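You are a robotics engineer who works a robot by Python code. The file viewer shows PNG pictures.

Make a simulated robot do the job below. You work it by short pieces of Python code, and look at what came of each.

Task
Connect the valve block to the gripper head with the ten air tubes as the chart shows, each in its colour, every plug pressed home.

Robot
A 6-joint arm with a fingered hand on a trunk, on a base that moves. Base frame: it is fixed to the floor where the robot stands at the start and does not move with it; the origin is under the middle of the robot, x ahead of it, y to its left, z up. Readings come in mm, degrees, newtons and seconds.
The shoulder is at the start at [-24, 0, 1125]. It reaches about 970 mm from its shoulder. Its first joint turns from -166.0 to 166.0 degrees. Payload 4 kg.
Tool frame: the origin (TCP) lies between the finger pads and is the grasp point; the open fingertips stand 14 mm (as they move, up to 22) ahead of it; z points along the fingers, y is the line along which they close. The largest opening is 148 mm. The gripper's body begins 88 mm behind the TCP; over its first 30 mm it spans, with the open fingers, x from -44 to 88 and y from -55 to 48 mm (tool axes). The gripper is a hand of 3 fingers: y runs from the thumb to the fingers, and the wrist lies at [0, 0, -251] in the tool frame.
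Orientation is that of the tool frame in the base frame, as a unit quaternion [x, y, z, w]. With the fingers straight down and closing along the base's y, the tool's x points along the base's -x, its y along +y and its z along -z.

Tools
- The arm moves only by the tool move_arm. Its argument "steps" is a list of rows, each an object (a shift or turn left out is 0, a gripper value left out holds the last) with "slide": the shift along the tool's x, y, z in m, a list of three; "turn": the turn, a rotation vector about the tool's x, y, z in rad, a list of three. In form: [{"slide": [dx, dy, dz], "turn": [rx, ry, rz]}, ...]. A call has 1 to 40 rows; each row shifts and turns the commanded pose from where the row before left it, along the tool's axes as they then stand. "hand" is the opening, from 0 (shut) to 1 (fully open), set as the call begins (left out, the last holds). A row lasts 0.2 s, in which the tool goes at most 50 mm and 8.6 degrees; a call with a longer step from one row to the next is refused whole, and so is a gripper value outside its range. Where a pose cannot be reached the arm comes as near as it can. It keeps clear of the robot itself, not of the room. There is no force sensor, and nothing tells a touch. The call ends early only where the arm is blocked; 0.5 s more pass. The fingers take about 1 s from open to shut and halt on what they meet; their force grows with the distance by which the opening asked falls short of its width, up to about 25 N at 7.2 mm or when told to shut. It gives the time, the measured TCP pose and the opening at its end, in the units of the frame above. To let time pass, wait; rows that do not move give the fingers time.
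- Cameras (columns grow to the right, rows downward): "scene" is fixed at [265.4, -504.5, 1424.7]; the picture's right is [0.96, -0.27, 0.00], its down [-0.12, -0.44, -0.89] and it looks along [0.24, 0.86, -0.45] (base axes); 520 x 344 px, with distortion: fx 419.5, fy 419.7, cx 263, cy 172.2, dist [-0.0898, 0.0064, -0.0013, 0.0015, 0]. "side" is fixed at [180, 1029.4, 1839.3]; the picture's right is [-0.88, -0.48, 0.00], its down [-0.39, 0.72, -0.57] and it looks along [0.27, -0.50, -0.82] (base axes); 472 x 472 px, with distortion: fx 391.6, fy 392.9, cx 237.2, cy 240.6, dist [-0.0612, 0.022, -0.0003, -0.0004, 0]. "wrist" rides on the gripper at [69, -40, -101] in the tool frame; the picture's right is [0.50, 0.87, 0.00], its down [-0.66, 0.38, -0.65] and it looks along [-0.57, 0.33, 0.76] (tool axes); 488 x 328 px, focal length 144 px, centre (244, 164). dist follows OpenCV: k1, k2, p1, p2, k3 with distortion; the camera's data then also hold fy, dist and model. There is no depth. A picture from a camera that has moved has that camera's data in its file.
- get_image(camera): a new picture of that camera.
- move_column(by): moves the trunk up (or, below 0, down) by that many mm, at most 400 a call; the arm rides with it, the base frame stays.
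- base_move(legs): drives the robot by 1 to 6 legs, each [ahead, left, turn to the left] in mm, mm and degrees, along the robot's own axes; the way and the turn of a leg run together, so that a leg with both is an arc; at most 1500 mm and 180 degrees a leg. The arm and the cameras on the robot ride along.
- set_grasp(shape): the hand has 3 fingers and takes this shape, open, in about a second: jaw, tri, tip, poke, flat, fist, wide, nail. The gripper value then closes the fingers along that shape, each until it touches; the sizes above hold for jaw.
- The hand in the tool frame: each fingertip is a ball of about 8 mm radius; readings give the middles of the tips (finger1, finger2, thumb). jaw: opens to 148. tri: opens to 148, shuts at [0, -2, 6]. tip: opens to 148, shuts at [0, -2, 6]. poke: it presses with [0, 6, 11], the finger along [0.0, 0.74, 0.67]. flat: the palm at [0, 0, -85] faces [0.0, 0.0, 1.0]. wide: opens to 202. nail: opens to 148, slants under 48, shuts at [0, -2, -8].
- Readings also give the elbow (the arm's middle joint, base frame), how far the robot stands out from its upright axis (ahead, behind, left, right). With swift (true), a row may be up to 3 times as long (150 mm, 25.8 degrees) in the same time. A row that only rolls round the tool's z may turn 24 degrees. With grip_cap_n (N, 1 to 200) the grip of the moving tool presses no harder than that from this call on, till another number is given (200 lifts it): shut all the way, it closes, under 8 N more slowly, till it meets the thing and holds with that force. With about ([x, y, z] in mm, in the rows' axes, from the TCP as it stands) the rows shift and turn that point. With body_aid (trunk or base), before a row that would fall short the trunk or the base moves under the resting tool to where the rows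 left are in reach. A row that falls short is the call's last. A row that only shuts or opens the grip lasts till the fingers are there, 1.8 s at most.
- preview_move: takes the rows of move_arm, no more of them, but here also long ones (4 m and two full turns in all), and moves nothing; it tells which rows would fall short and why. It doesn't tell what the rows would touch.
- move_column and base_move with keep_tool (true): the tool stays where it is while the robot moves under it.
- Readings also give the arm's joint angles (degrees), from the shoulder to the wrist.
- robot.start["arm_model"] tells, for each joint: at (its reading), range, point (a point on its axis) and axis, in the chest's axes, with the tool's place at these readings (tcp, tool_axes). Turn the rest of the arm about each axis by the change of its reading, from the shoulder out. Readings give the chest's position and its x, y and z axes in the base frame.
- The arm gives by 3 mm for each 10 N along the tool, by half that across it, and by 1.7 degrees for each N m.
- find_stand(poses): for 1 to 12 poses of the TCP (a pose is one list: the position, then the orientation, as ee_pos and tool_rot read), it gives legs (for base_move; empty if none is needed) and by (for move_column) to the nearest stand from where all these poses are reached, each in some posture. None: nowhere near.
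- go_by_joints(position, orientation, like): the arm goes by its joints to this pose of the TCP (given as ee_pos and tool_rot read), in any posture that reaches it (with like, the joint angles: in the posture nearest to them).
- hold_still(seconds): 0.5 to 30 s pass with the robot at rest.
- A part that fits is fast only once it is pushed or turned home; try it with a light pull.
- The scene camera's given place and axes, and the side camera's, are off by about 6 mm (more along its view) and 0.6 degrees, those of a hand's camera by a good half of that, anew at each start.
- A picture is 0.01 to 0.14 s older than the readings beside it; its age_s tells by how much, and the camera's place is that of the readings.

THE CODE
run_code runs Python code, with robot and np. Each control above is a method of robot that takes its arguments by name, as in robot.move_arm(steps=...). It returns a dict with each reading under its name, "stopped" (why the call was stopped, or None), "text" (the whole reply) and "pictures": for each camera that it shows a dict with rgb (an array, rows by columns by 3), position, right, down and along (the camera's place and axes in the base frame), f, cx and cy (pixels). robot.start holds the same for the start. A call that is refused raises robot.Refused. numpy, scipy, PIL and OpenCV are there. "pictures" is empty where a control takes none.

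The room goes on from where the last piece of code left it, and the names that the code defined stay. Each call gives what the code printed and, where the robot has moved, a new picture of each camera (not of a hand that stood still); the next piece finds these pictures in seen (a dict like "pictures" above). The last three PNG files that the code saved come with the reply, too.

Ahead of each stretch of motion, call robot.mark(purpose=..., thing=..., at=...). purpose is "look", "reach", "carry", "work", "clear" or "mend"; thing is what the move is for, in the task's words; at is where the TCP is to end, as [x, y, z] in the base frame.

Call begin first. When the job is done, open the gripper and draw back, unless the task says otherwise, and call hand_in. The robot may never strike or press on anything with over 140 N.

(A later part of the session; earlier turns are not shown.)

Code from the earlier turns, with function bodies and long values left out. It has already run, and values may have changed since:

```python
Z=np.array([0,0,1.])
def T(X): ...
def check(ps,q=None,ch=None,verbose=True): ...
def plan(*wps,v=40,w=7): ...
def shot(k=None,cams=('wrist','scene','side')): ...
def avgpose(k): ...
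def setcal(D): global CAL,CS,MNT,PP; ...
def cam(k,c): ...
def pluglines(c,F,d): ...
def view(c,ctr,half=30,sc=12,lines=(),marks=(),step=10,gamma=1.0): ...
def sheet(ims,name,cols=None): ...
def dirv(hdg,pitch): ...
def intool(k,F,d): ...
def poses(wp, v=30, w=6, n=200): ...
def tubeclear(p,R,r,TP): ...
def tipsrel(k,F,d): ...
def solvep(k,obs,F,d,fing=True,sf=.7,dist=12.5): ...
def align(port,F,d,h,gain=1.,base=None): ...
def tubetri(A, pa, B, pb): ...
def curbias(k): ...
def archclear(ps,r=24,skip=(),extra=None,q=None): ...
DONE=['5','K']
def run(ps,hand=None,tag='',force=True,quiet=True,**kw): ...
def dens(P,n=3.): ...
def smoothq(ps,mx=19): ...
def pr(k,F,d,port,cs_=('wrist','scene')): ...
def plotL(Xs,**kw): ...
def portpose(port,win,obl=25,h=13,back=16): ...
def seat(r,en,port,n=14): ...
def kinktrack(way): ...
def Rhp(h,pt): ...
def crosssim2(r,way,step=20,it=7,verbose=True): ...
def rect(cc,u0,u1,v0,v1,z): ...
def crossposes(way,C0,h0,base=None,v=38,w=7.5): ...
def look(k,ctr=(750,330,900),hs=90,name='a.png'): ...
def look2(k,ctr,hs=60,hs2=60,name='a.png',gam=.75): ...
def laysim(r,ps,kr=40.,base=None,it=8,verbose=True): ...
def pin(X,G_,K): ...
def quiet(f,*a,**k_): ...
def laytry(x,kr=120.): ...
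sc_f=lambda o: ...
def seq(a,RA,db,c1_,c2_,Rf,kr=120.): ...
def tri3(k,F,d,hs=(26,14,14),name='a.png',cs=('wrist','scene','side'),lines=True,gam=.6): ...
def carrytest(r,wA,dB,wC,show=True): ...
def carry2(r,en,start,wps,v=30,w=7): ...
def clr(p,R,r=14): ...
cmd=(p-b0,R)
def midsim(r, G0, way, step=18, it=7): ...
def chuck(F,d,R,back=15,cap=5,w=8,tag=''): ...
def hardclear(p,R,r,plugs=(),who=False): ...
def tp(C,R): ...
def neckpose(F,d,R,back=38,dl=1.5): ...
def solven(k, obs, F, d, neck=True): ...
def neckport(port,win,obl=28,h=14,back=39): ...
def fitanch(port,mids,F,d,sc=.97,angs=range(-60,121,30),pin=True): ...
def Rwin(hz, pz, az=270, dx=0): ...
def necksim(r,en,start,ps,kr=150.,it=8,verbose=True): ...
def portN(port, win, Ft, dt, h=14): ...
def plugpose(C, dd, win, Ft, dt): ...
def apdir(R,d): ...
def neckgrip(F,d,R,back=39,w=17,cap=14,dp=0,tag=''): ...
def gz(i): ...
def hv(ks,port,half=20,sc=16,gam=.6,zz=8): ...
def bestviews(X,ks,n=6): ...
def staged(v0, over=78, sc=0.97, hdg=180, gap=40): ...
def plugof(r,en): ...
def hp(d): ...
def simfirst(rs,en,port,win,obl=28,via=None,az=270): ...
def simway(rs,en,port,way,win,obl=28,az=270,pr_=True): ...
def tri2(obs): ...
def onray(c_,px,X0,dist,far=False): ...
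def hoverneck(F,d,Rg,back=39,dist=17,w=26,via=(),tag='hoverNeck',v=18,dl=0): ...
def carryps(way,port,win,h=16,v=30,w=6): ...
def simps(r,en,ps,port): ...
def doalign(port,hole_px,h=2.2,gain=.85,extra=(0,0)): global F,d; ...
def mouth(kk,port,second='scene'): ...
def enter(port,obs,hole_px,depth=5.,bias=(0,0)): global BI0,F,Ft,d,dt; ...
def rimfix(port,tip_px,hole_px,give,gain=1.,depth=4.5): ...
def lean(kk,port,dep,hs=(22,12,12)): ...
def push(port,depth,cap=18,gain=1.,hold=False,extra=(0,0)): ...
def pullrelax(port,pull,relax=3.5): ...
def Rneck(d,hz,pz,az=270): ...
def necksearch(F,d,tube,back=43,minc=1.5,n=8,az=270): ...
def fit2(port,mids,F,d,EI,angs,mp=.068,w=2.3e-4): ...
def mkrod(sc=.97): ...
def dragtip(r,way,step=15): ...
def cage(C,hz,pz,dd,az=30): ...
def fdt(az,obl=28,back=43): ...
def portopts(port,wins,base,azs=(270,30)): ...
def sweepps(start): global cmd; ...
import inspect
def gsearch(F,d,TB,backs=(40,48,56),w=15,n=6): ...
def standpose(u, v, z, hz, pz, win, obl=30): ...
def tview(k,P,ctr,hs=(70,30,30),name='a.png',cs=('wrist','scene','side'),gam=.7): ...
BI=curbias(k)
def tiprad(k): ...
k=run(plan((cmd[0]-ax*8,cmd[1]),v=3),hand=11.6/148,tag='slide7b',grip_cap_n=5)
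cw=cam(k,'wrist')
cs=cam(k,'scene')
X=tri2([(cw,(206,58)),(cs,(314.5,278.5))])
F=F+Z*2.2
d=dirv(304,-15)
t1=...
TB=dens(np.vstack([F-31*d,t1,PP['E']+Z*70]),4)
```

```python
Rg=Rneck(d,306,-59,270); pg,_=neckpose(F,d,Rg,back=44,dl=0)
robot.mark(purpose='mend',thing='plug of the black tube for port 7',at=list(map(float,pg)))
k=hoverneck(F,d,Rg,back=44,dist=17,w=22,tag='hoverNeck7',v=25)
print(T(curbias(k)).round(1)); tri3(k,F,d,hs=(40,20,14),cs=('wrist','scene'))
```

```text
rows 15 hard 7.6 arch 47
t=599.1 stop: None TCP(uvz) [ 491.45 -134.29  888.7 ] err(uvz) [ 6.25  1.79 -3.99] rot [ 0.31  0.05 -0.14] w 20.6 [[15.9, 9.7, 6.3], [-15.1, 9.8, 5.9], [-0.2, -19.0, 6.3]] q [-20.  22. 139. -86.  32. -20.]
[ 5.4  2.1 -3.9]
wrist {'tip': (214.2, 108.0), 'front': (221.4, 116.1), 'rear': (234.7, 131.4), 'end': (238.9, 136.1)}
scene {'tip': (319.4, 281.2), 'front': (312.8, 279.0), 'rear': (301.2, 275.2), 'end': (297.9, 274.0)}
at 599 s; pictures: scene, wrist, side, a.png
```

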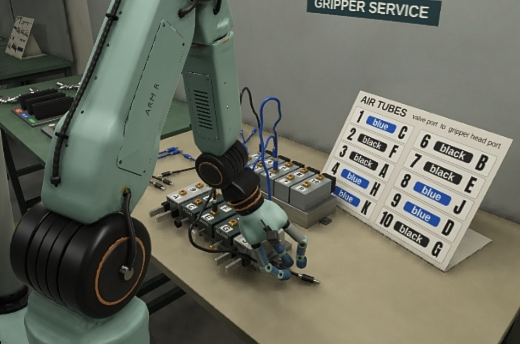

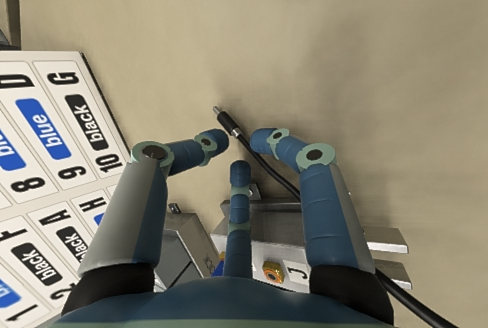

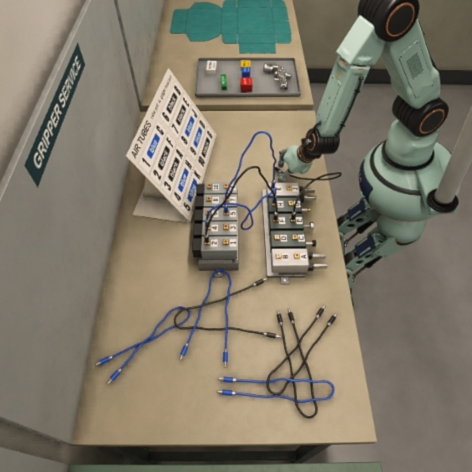

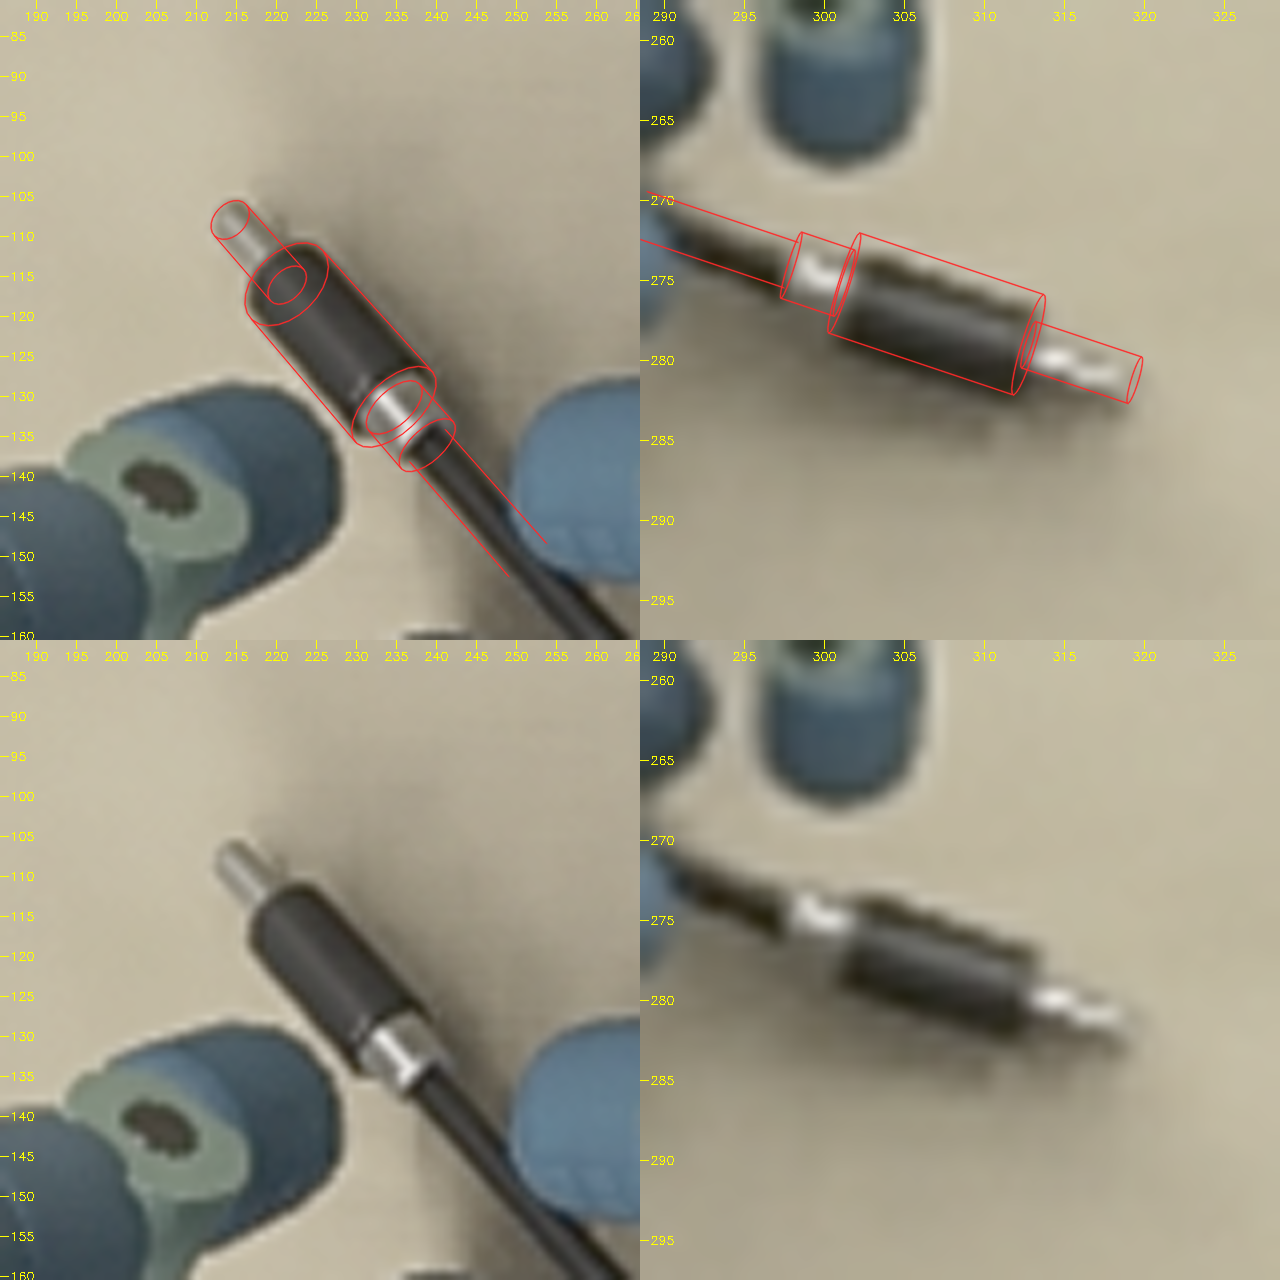

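```python
BI=curbias(k)
def neckgrip(F,d,R,back=39,w=17,cap=14,dp=0,tag='',dl=1.5):
    p,R=neckpose(F,d,R,back=back,dl=dl); p=p+dp; print(hardclear(p,R,8+w/2,DONE,True),T(p-BI-cmd[0]).round(1))
    k=run(plan((p-BI,R),v=7),hand=w/148,tag='ontoNeck'+tag); tipsrel(k,F,d)
    k=run([cmd]*2,hand=0,tag='shutNeck'+tag,grip_cap_n=cap); tipsrel(k,F,d); return k
k=neckgrip(F,d,Rg,back=43.5,w=17,cap=14,dl=-.5,tag='7'); print(tiprad(k))
tri3(k,F,d,hs=(32,20,14),cs=('wrist','scene'))
```

```text
(3.7, 'table', 'f0.0') [  0.6  -1.6 -16.5]
t=600.4 stop: None TCP(uvz) [ 491.96 -135.03  872.3 ] err(uvz) [ 6.15  2.7  -3.9 ] rot [ 0.34  0.02 -0.3 ] w 16.6 [[15.3, 9.7, 5.6], [-14.6, 7.7, 6.1], [-0.3, -15.8, 5.9]] q [-20.  25. 139. -91.  32. -15.]
tips: dist to axis [16.5 16.3 10.8] along [-50.8 -49.  -32.8]
t=601.9 stop: None TCP(uvz) [ 491.88 -134.76  872.8 ] err(uvz) [ 6.07  2.97 -3.4 ] rot [ 0.34  0.02 -0.3 ] w 0.1 [[9.9, 4.5, 6.8], [-8.6, 5.0, 8.1], [0.3, -8.8, 7.5]] q [-20.  25. 139. -91.  32. -15.]
tips: dist to axis [10.3 10.5  5. ] along [-46.6 -46.  -36.8]
(np.float64(9.890819679491399), [np.float64(18.6), np.float64(16.4), np.float64(16.4)], array([0.5, 0.2, 7.5]))
wrist {'tip': (205.2, 110.3), 'front': (212.7, 119.2), 'rear': (227.0, 136.2), 'end': (231.4, 141.5)}
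scene {'tip': (319.4, 281.2), 'front': (312.8, 279.0), 'rear': (301.2, 275.2), 'end': (297.9, 274.0)}
at 602 s; pictures: scene, wrist, side, a.png
```

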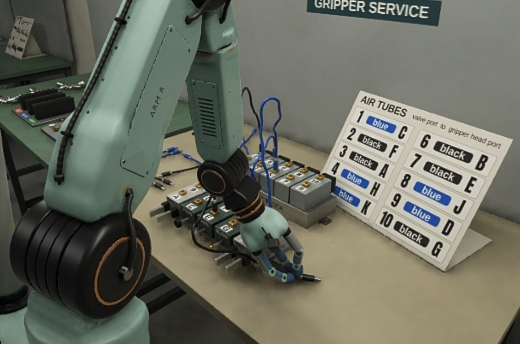

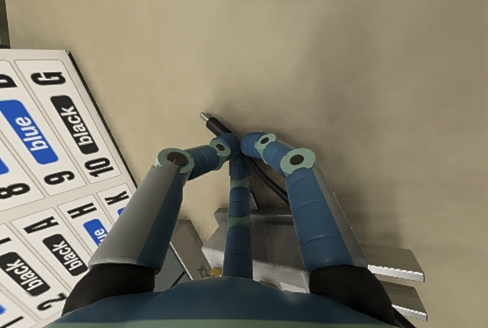

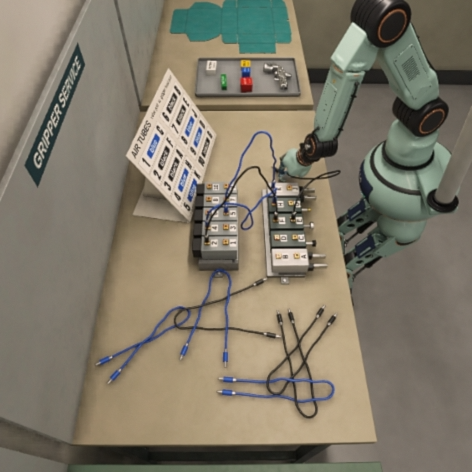

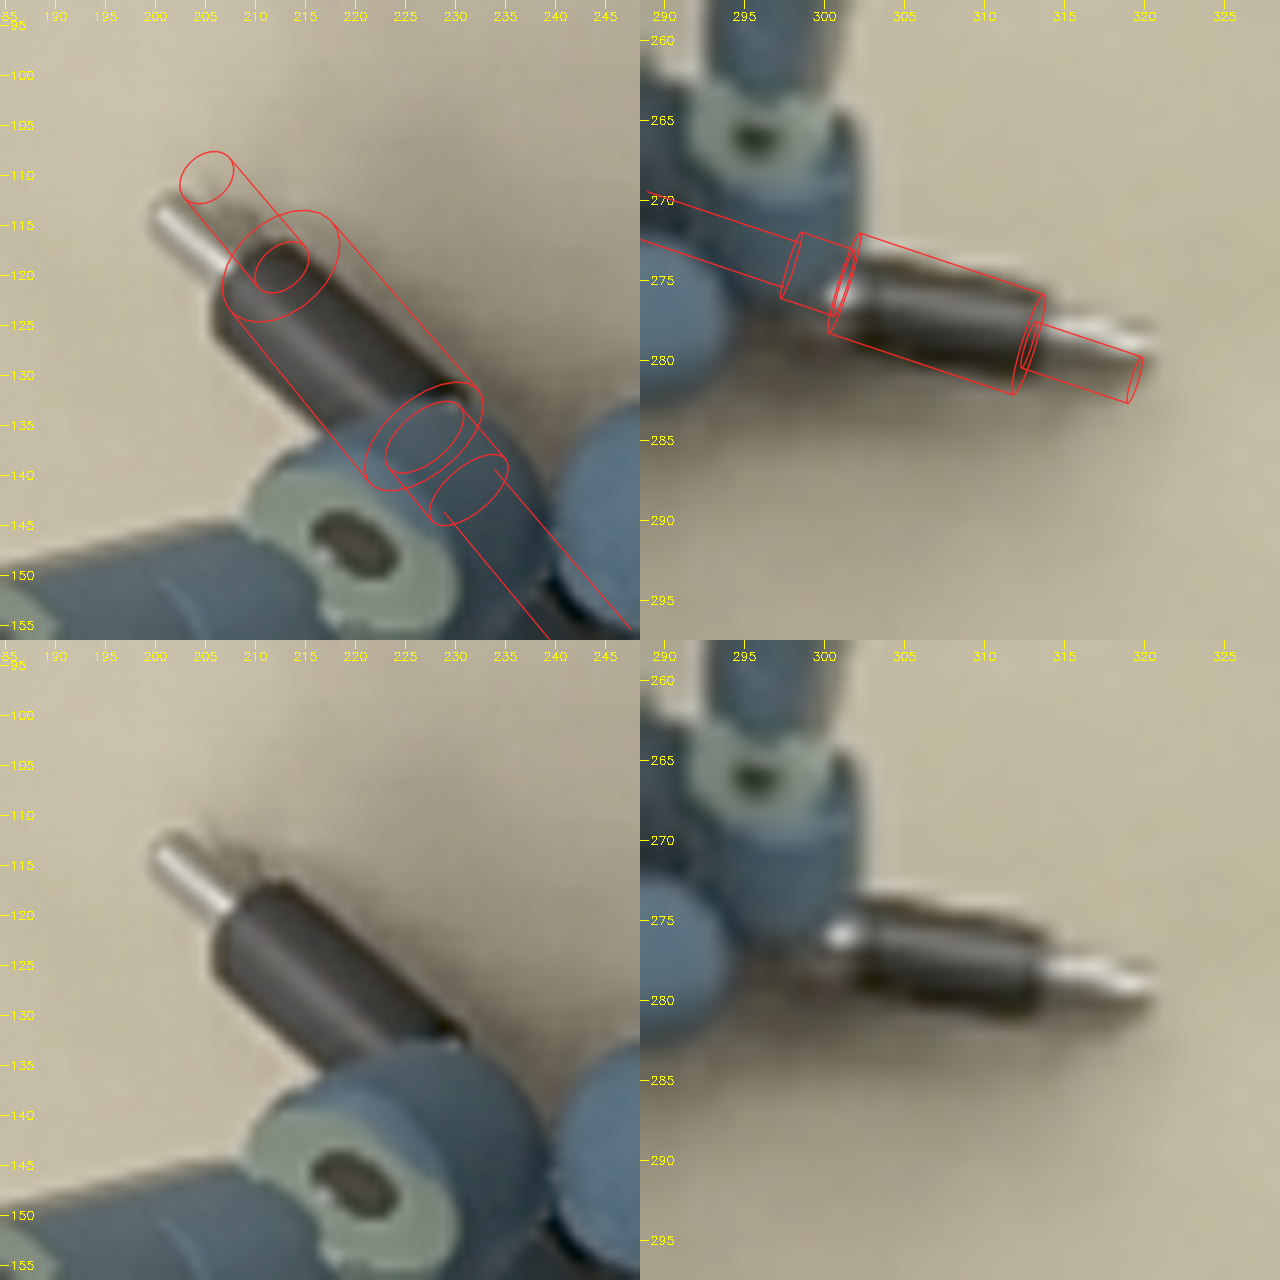

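```python
Ft,dt=fdt(270,32,43)
way=[(528,-172,895,306,-38,126),(590,-140,1010,320,-78,130),(665,-30,1022,0,-90,133)]
ps=carryps(way,'7',135,h=22,v=28,w=6); check(ps); print([round(hardclear(p_+BI,R_,9,DONE)) for p_,R_ in ps]); print(archclear(ps,9)); print([T(p_+BI).round().astype(int).tolist() for p_,R_ in ps])
```

```text
rows 22 ik True margin 8 maxdq 16 min|j5| 25 clear 8 head:fing q [  -8.   48.   51.   24.   94. -130.]
[14, 22, 34, 45, 49, 55, 63, 81, 96, 108, 120, 132, 142, 131, 121, 114, 109, 102, 93, 77, 61, 55]
[51, 51, 52, 51, 52, 53, 56, 62, 71, 82, 94, 106, 112, 108, 95, 79, 64, 51, 42, 37, 28, 24]
[[494, -138, 885], [498, -140, 898], [501, -142, 911], [506, -142, 924], [510, -143, 936], [514, -143, 948], [519, -143, 959], [527, -142, 980], [537, -141, 1000], [547, -141, 1018], [558, -139, 1036], [572, -138, 1051], [593, -132, 1061], [613, -115, 1065], [631, -94, 1067], [646, -72, 1069], [660, -48, 1070], [671, -24, 1070], [679, 0, 1060], [685, 23, 1047], [688, 36, 1038], [689, 41, 1034]]
at 602 s; pictures: none, as the robot has not moved
```

```python
robot.mark(purpose='carry',thing='plug of the black tube to port 7',at=list(map(float,ps[-1][0]+BI)))
k=run(ps[:13],tag='carry7a'); print(tiprad(k))
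p_,R_=avgpose(k); F=p_+R_@Ft; d=R_@dt
tri3(k,F,d,hs=(32,20,14))
```

```text
t=605.0 stop: None TCP(uvz) [ 592.8  -134.74 1061.  ] err(uvz) [ 4.86 -0.17 -3.55] rot [ 0.11  0.03 -0.07] w 0.1 [[7.2, 2.9, 6.0], [-8.5, 4.5, 8.3], [-0.1, -8.1, 7.5]] q [   8.   23.   89.   17.   77. -145.]
(np.float64(8.546131347627389), [np.float64(15.9), np.float64(15.2), np.float64(13.3)], array([-0.5, -0.2,  7.3]))
wrist {'tip': (215.9, 112.8), 'front': (221.0, 121.0), 'rear': (230.9, 137.1), 'end': (234.1, 142.3)}
scene {'tip': (328.9, 196.8), 'front': (328.2, 190.9), 'rear': (326.9, 180.5), 'end': (326.5, 177.4)}
side {'tip': (253.1, 143.8), 'front': (253.9, 140.7), 'rear': (255.2, 135.3), 'end': (255.6, 133.7)}
at 605 s; pictures: scene, wrist, side, a.png
```

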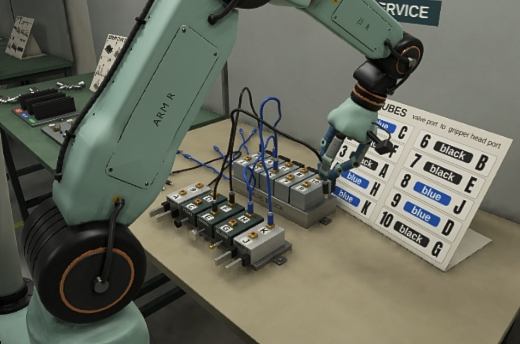

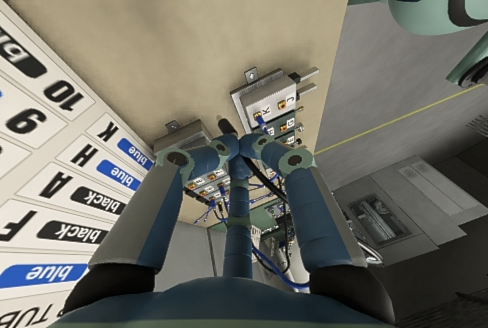

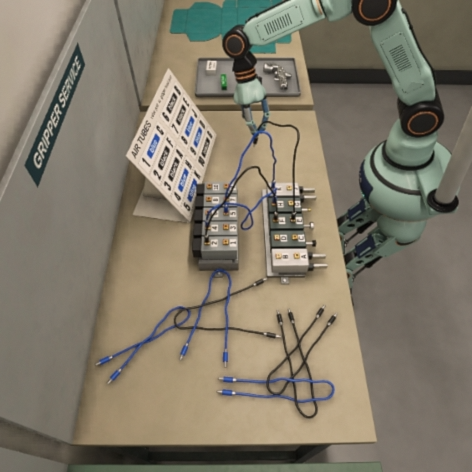

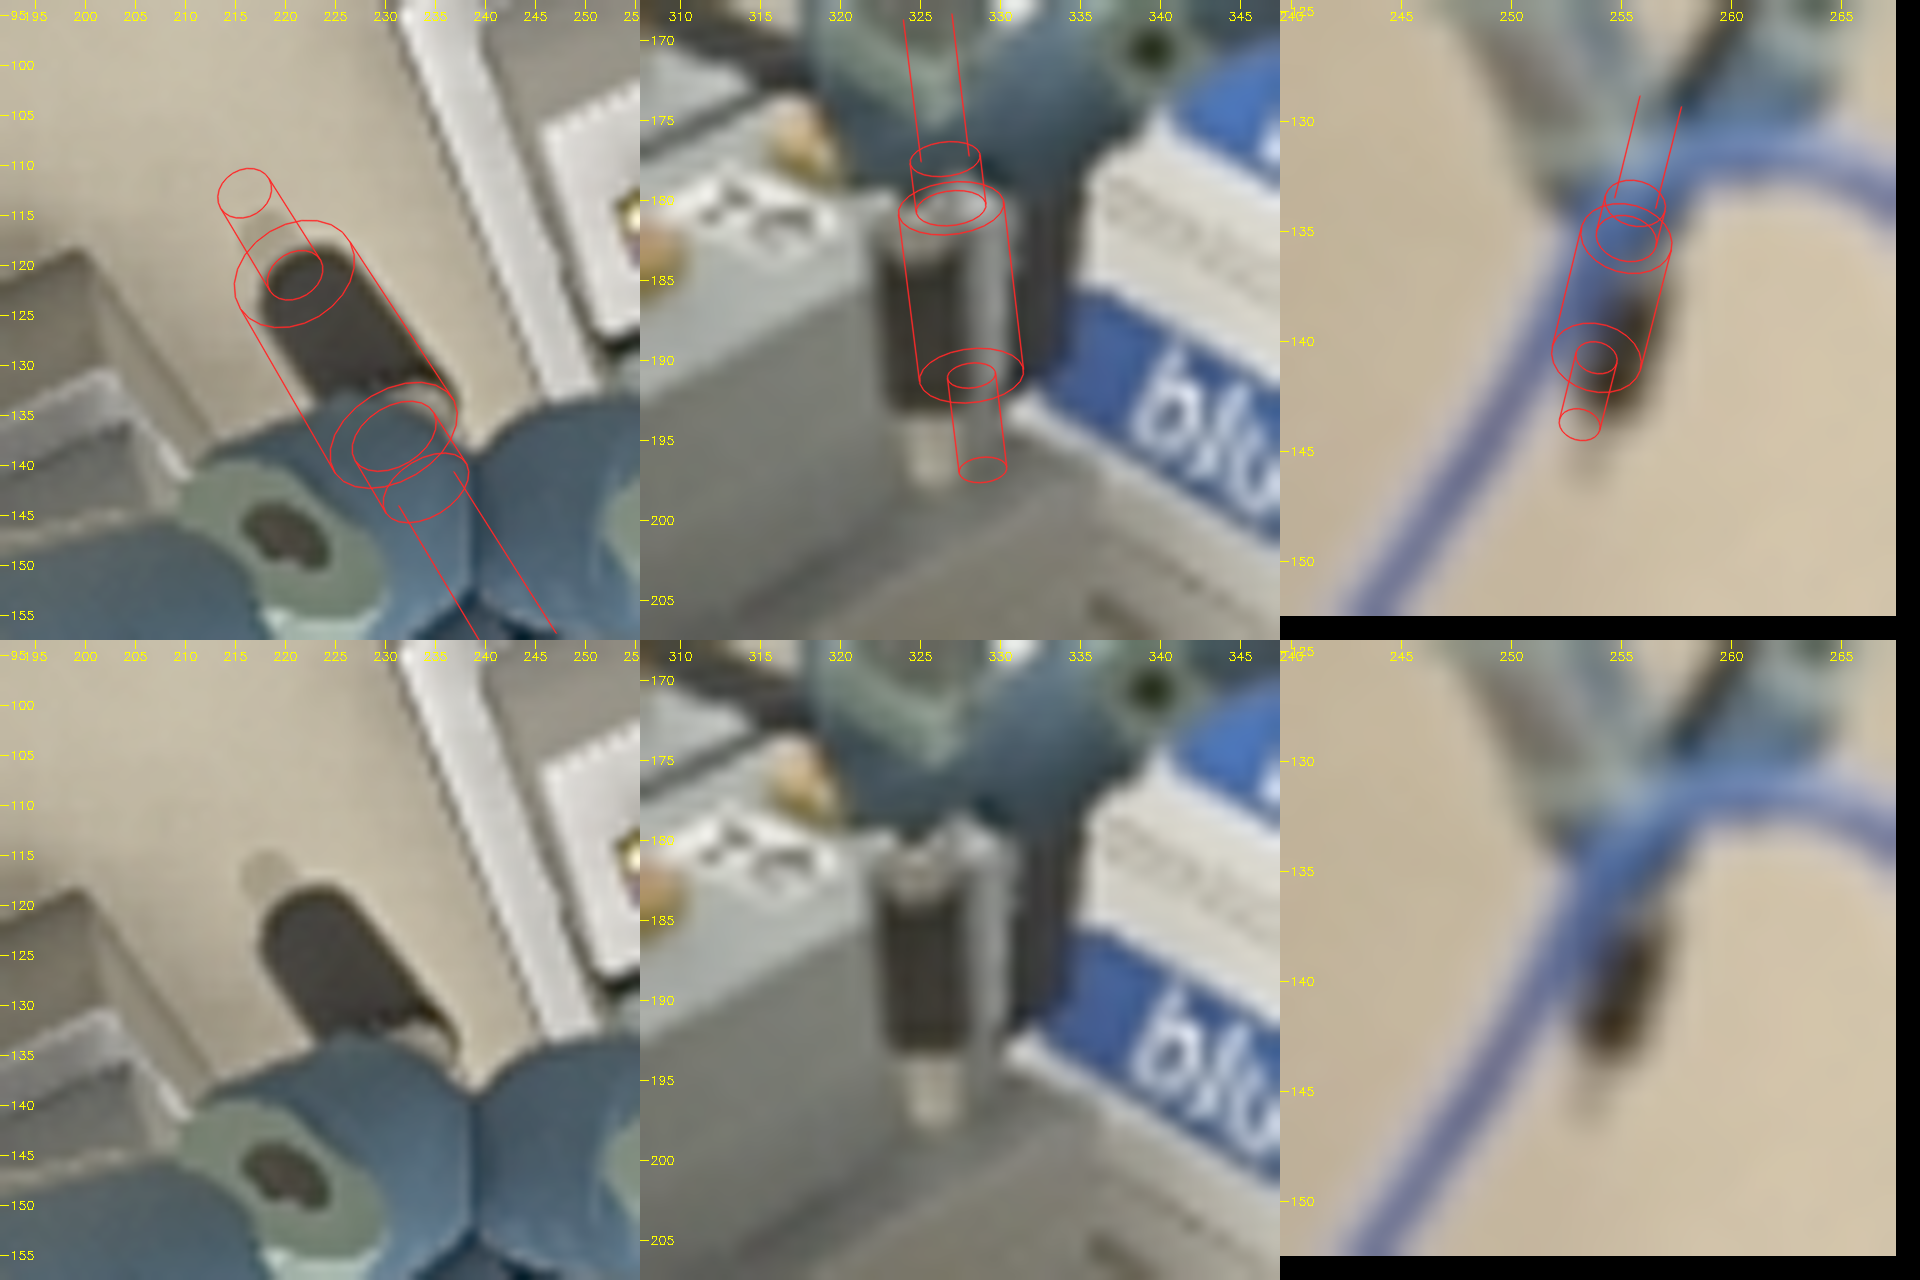

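```python
F,d=solven(k,[('wrist','tip',(218.3,117.3)),('wrist','front',(222.9,123.5)),('scene','tip',(326,197.5)),('scene','front',(325.5,192)),('scene','rear',(324.6,182),.6),('side','tip',(253.5,145.7),.6),('side','front',(254.4,142.3),.6)],F,d)
Ft,dt=intool(k,F,d); print(Ft.round(1),dt.round(2),np.degrees(np.arccos(dt[2])).round(1),T(F).round(1),hp(d))
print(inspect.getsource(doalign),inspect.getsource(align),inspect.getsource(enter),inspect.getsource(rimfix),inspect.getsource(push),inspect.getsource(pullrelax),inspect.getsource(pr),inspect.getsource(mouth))
ps=carryps([(662,-35,1018,0,-90,133)],'7',135,h=16,v=26,w=6); check(ps); print([round(hardclear(p_+BI,R_,9,DONE)) for p_,R_ in ps]); print(archclear(ps,9))
```

```text
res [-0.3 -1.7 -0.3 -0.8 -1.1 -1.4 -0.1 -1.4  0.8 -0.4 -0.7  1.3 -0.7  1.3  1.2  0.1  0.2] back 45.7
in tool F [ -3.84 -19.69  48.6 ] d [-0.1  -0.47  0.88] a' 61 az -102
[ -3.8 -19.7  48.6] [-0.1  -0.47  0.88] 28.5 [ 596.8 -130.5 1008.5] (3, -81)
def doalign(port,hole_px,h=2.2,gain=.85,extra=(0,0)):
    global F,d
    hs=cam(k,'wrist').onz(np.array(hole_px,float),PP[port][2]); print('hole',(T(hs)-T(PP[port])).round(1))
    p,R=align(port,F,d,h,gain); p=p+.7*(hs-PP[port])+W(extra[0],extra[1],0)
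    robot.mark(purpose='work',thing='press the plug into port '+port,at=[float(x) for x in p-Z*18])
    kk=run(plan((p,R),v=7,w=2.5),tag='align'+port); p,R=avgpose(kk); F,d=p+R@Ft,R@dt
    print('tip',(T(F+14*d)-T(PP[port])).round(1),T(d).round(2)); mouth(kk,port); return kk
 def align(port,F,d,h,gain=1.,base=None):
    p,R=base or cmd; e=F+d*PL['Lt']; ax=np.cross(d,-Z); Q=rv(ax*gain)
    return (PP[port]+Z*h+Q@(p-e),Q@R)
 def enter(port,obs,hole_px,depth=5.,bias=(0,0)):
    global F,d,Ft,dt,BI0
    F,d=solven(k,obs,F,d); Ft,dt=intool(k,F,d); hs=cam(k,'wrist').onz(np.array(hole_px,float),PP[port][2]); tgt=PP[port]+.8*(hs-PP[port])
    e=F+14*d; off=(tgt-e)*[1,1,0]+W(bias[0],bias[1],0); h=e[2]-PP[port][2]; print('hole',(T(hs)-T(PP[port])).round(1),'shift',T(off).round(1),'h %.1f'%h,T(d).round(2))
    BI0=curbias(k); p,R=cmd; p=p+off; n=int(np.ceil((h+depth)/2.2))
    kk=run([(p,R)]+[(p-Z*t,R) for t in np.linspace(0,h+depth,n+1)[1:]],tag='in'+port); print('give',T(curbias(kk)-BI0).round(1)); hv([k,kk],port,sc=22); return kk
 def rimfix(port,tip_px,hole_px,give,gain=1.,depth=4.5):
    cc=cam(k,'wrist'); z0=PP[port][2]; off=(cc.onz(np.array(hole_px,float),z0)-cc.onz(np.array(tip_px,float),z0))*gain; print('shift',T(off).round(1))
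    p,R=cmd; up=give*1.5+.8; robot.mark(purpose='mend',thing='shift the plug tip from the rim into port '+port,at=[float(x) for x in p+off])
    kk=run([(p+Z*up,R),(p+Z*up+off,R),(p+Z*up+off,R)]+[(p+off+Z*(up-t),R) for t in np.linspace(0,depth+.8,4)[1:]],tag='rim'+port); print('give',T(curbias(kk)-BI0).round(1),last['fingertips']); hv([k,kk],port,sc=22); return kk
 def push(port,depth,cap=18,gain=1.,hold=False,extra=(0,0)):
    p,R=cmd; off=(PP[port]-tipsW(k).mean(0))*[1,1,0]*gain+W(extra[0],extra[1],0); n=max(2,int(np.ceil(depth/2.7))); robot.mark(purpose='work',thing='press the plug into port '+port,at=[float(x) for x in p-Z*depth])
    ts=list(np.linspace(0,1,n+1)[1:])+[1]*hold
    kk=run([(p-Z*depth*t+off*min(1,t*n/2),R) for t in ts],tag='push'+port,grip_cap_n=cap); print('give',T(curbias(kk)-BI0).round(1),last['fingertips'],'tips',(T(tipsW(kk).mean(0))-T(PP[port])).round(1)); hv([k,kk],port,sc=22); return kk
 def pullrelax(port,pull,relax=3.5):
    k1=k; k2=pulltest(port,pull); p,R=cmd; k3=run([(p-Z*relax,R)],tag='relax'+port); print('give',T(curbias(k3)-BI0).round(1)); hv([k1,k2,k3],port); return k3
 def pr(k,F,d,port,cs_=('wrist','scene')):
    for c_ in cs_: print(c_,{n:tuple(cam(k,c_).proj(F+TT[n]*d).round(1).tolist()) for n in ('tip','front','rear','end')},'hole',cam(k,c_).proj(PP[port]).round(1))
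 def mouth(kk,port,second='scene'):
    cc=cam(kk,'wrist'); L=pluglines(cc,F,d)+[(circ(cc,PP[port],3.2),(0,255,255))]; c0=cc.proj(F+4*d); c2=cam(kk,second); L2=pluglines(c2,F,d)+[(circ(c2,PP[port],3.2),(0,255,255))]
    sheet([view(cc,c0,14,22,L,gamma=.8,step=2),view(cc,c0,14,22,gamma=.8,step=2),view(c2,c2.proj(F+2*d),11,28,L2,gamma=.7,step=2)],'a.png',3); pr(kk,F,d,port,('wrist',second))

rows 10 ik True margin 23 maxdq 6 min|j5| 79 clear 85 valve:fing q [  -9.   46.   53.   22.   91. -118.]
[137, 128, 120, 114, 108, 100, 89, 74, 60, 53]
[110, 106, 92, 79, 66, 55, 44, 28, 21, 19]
at 605 s; pictures: none, as the robot has not moved
```

```python
k=run(ps,tag='to7'); print(tiprad(k))
p_,R_=avgpose(k); F=p_+R_@Ft; d=R_@dt
tri3(k,F,d,hs=(22,14,12)); pr(k,F,d,'7',('wrist','scene','side'))
```

```text
t=607.9 stop: None TCP(uvz) [ 689.35   39.15 1032.4 ] err(uvz) [ 4.31  1.09 -3.25] rot [-0.02  0.01 -0.12] w 0.1 [[7.2, 2.9, 6.0], [-8.5, 4.5, 8.3], [-0.1, -8.1, 7.5]] q [  -9.   47.   52.   22.   92. -117.]
(np.float64(8.546131347627346), [np.float64(15.9), np.float64(15.2), np.float64(13.3)], array([-0.5, -0.2,  7.3]))
wrist {'tip': (218.2, 116.4), 'front': (222.8, 123.1), 'rear': (232.0, 136.4), 'end': (235.0, 140.8)}
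scene {'tip': (290.2, 169.6), 'front': (290.3, 164.5), 'rear': (290.6, 155.4), 'end': (290.7, 152.8)}
side {'tip': (225.8, 194.3), 'front': (225.7, 191.1), 'rear': (225.5, 185.5), 'end': (225.4, 183.8)}
wrist {'tip': (218.2, 116.4), 'front': (222.8, 123.1), 'rear': (232.0, 136.4), 'end': (235.0, 140.8)} hole [212.8 110.5]
scene {'tip': (290.2, 169.6), 'front': (290.3, 164.5), 'rear': (290.6, 155.4), 'end': (290.7, 152.8)} hole [290.1 175.4]
side {'tip': (225.8, 194.3), 'front': (225.7, 191.1), 'rear': (225.5, 185.5), 'end': (225.4, 183.8)} hole [225.5 198.1]
at 608 s; pictures: scene, wrist, side, a.png
```

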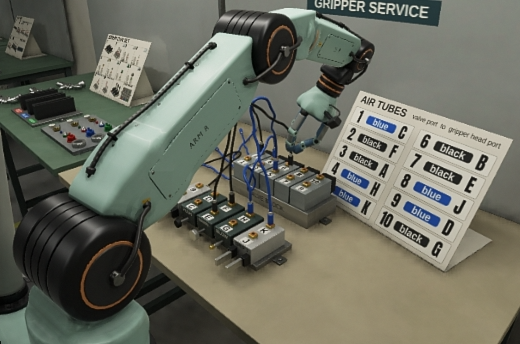

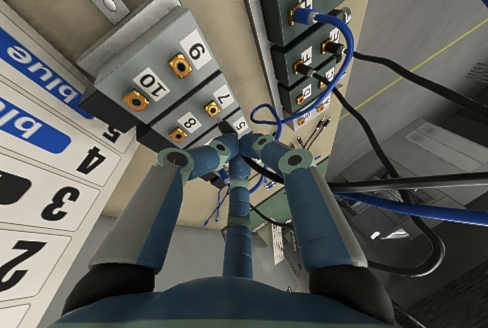

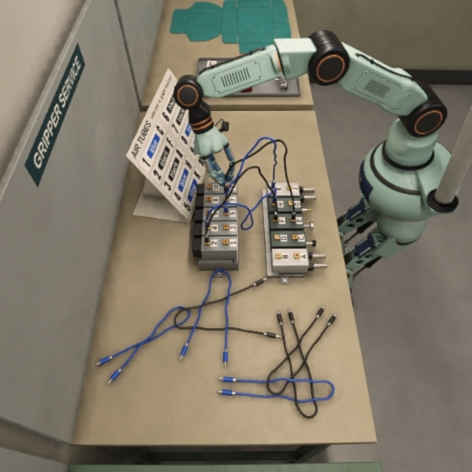

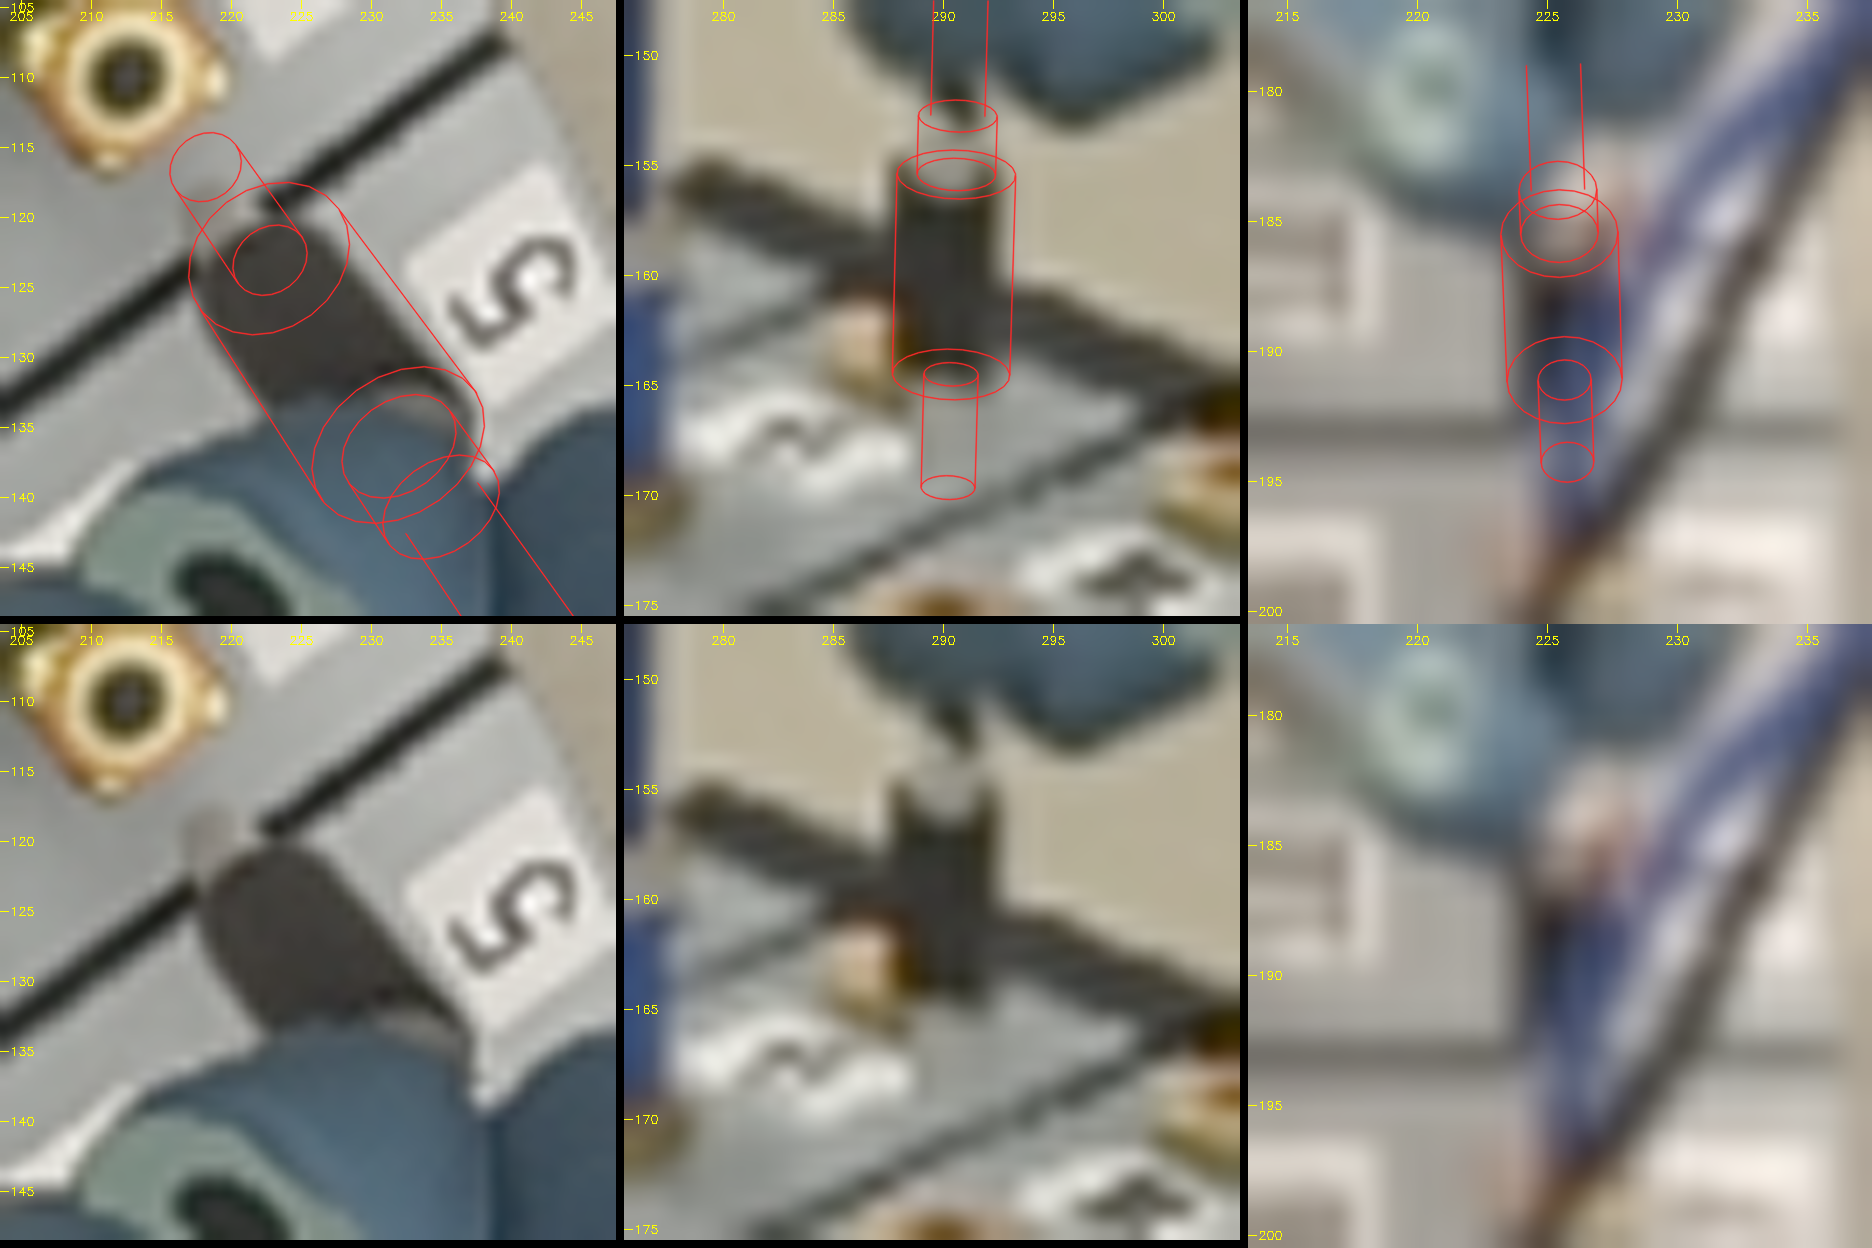

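```python
F,d=solven(k,[('wrist','tip',(219,120.2)),('wrist','front',(223.2,125.4)),('scene','front',(290,164.3)),('scene','rear',(290.1,155.4)),('scene','end',(290.3,152.9),.5)],F,d)
Ft,dt=intool(k,F,d); print((T(F+14*d)-T(PP['7'])).round(1),T(d).round(2))
k=doalign('7',(212.6,110.2))
```

```text
res [-0.3 -0.6 -0.2  0.4 -1.2 -0.5  0.7  0.1  0.4 -0.   1.1  0.1 -0. ] back 46.7
in tool F [ -7.01 -18.    49.97] d [-0.16 -0.42  0.89] a' 63 az -112
[ 0.5  3.9 15.9] [ 0.03  0.08 -1.  ]
hole [ 0.  -0.4  0. ]
t=608.7 stop: None TCP(uvz) [ 691.71   39.89 1019.3 ] err(uvz) [ 5.6   1.23 -3.16] rot [-0.04 -0.19 -0.15] w 0.1 [[7.2, 2.9, 6.0], [-8.4, 5.1, 8.6], [-0.1, -8.1, 7.5]] q [ -10.   49.   49.   18.   93. -114.]
tip [1.  0.3 2.6] [ 0.01  0.01 -1.  ]
wrist {'tip': (218.8, 119.9), 'front': (223.1, 125.6), 'rear': (231.8, 137.3), 'end': (234.6, 141.1)} hole [218.7 118.2]
scene {'tip': (290.3, 174.3), 'front': (290.5, 169.3), 'rear': (290.8, 160.4), 'end': (290.9, 157.8)} hole [290.1 175.4]
at 609 s; pictures: scene, wrist, side, a.png
```

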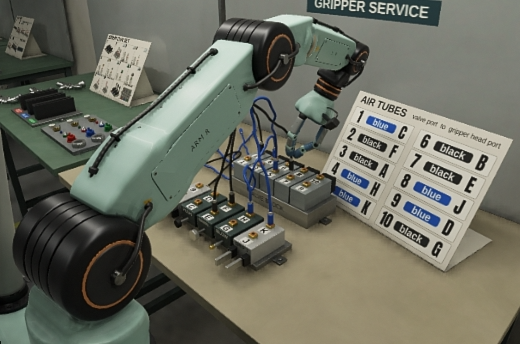

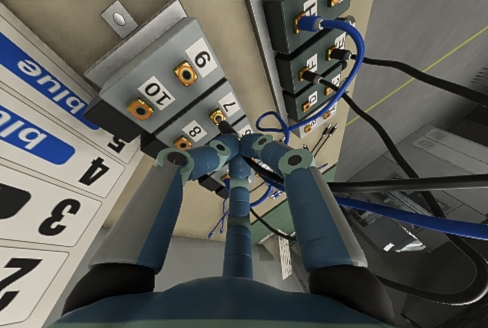

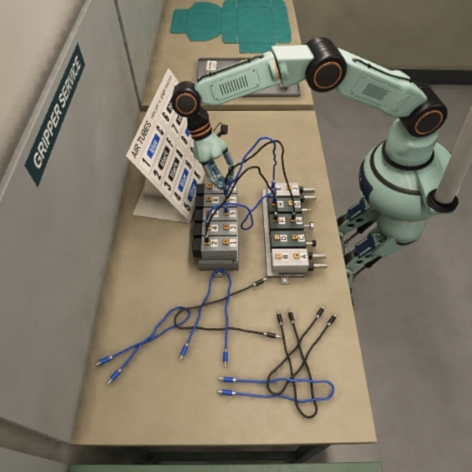

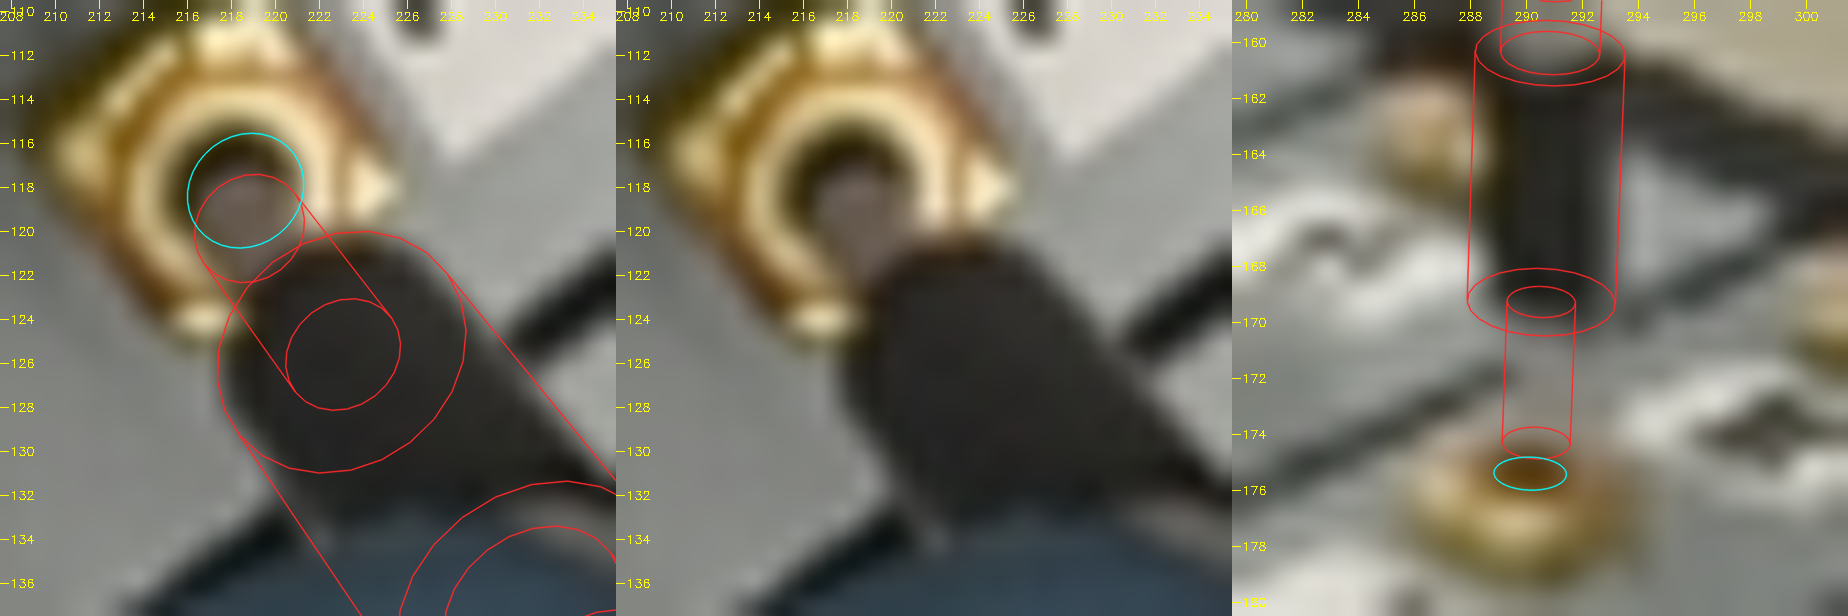

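```python
k=enter('7',[('wrist','tip',(218.7,119.5)),('wrist','front',(223.1,125.6)),('scene','front',(290.5,169.3)),('scene','rear',(290.7,160.4))],(218.2,118.0))
```

```text
res [ 0.3  0.2 -0.1 -0.1  0.   0.2  0.4 -0.1  0.8 -0.3 -0. ] back 46.9
in tool F [ -7.08 -18.08  50.21] d [-0.14 -0.42  0.9 ] a' 64 az -109
hole [ 0.3 -0.5  0. ] shift [-0.5 -0.6  0. ] h 2.3 [-0.01  0.   -1.  ]
t=610.1 stop: None TCP(uvz) [ 690.87   41.05 1012.9 ] err(uvz) [ 5.31  2.95 -2.25] rot [-0.04 -0.19 -0.15] w 0.1 [[7.2, 2.9, 6.0], [-8.4, 5.1, 8.6], [-0.1, -8.1, 7.5]] q [ -10.   49.   50.   18.   92. -114.]
give [-0.4  0.7  0.9]
at 610 s; pictures: scene, wrist, side, a.png
```

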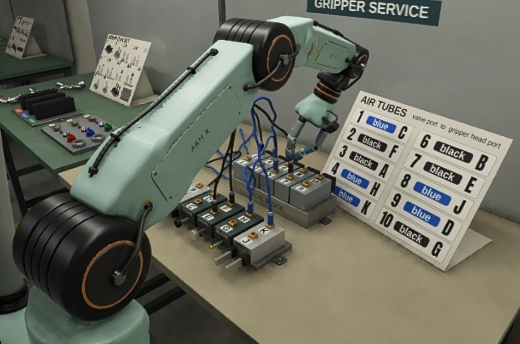

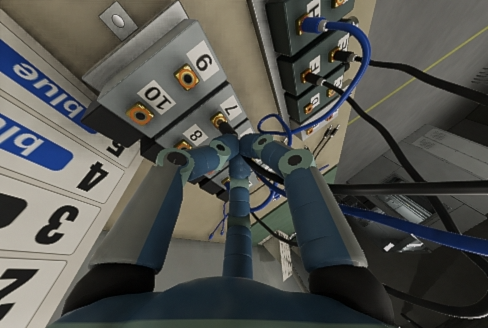

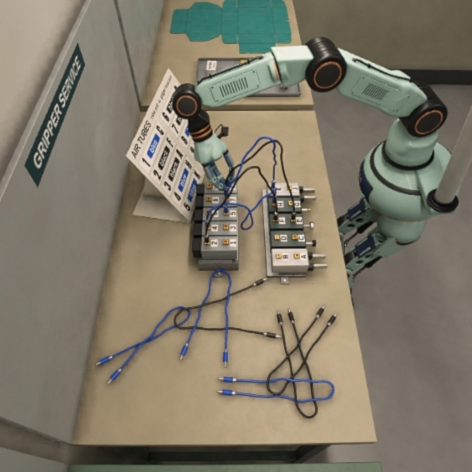

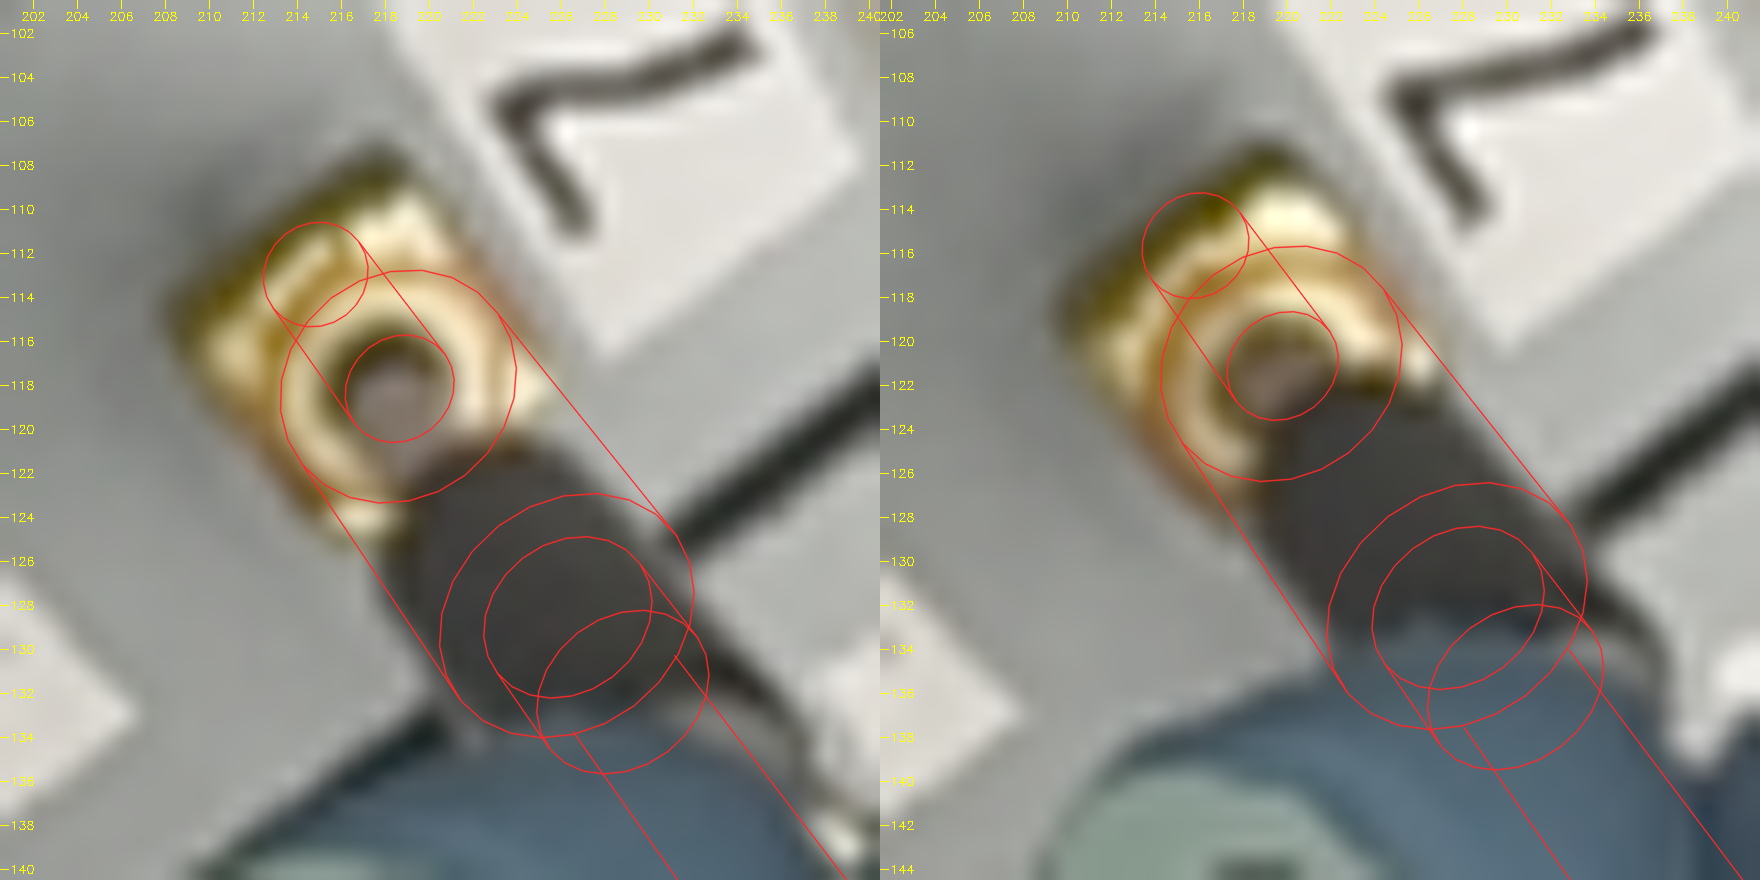

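```python
def cmp2(k1,k2,port,c_='scene',half=12,zz=14,name='a.png',gam=.7):
    ims=[]
    for kk in (k1,k2):
        cc=cam(kk,c_); L=pluglines(cc,PP[port],-Z); ims.append(view(cc,cc.proj(PP[port]+Z*zz),half,720//(2*half),gamma=gam,step=2))
    sheet(ims,name,2); cc=cam(k2,c_); print({h:cc.proj(PP[port]+Z*h).round(1).tolist() for h in (0,10,14,24.3,34.3,38.3)})
cmp2(k-1,k,'7',half=14,zz=22)
```

```text
{0: [290.1, 175.4], 10: [290.2, 171.8], 14: [290.3, 170.3], 24.3: [290.4, 166.6], 34.3: [290.5, 162.9], 38.3: [290.5, 161.4]}
at 610 s; pictures: a.png
```

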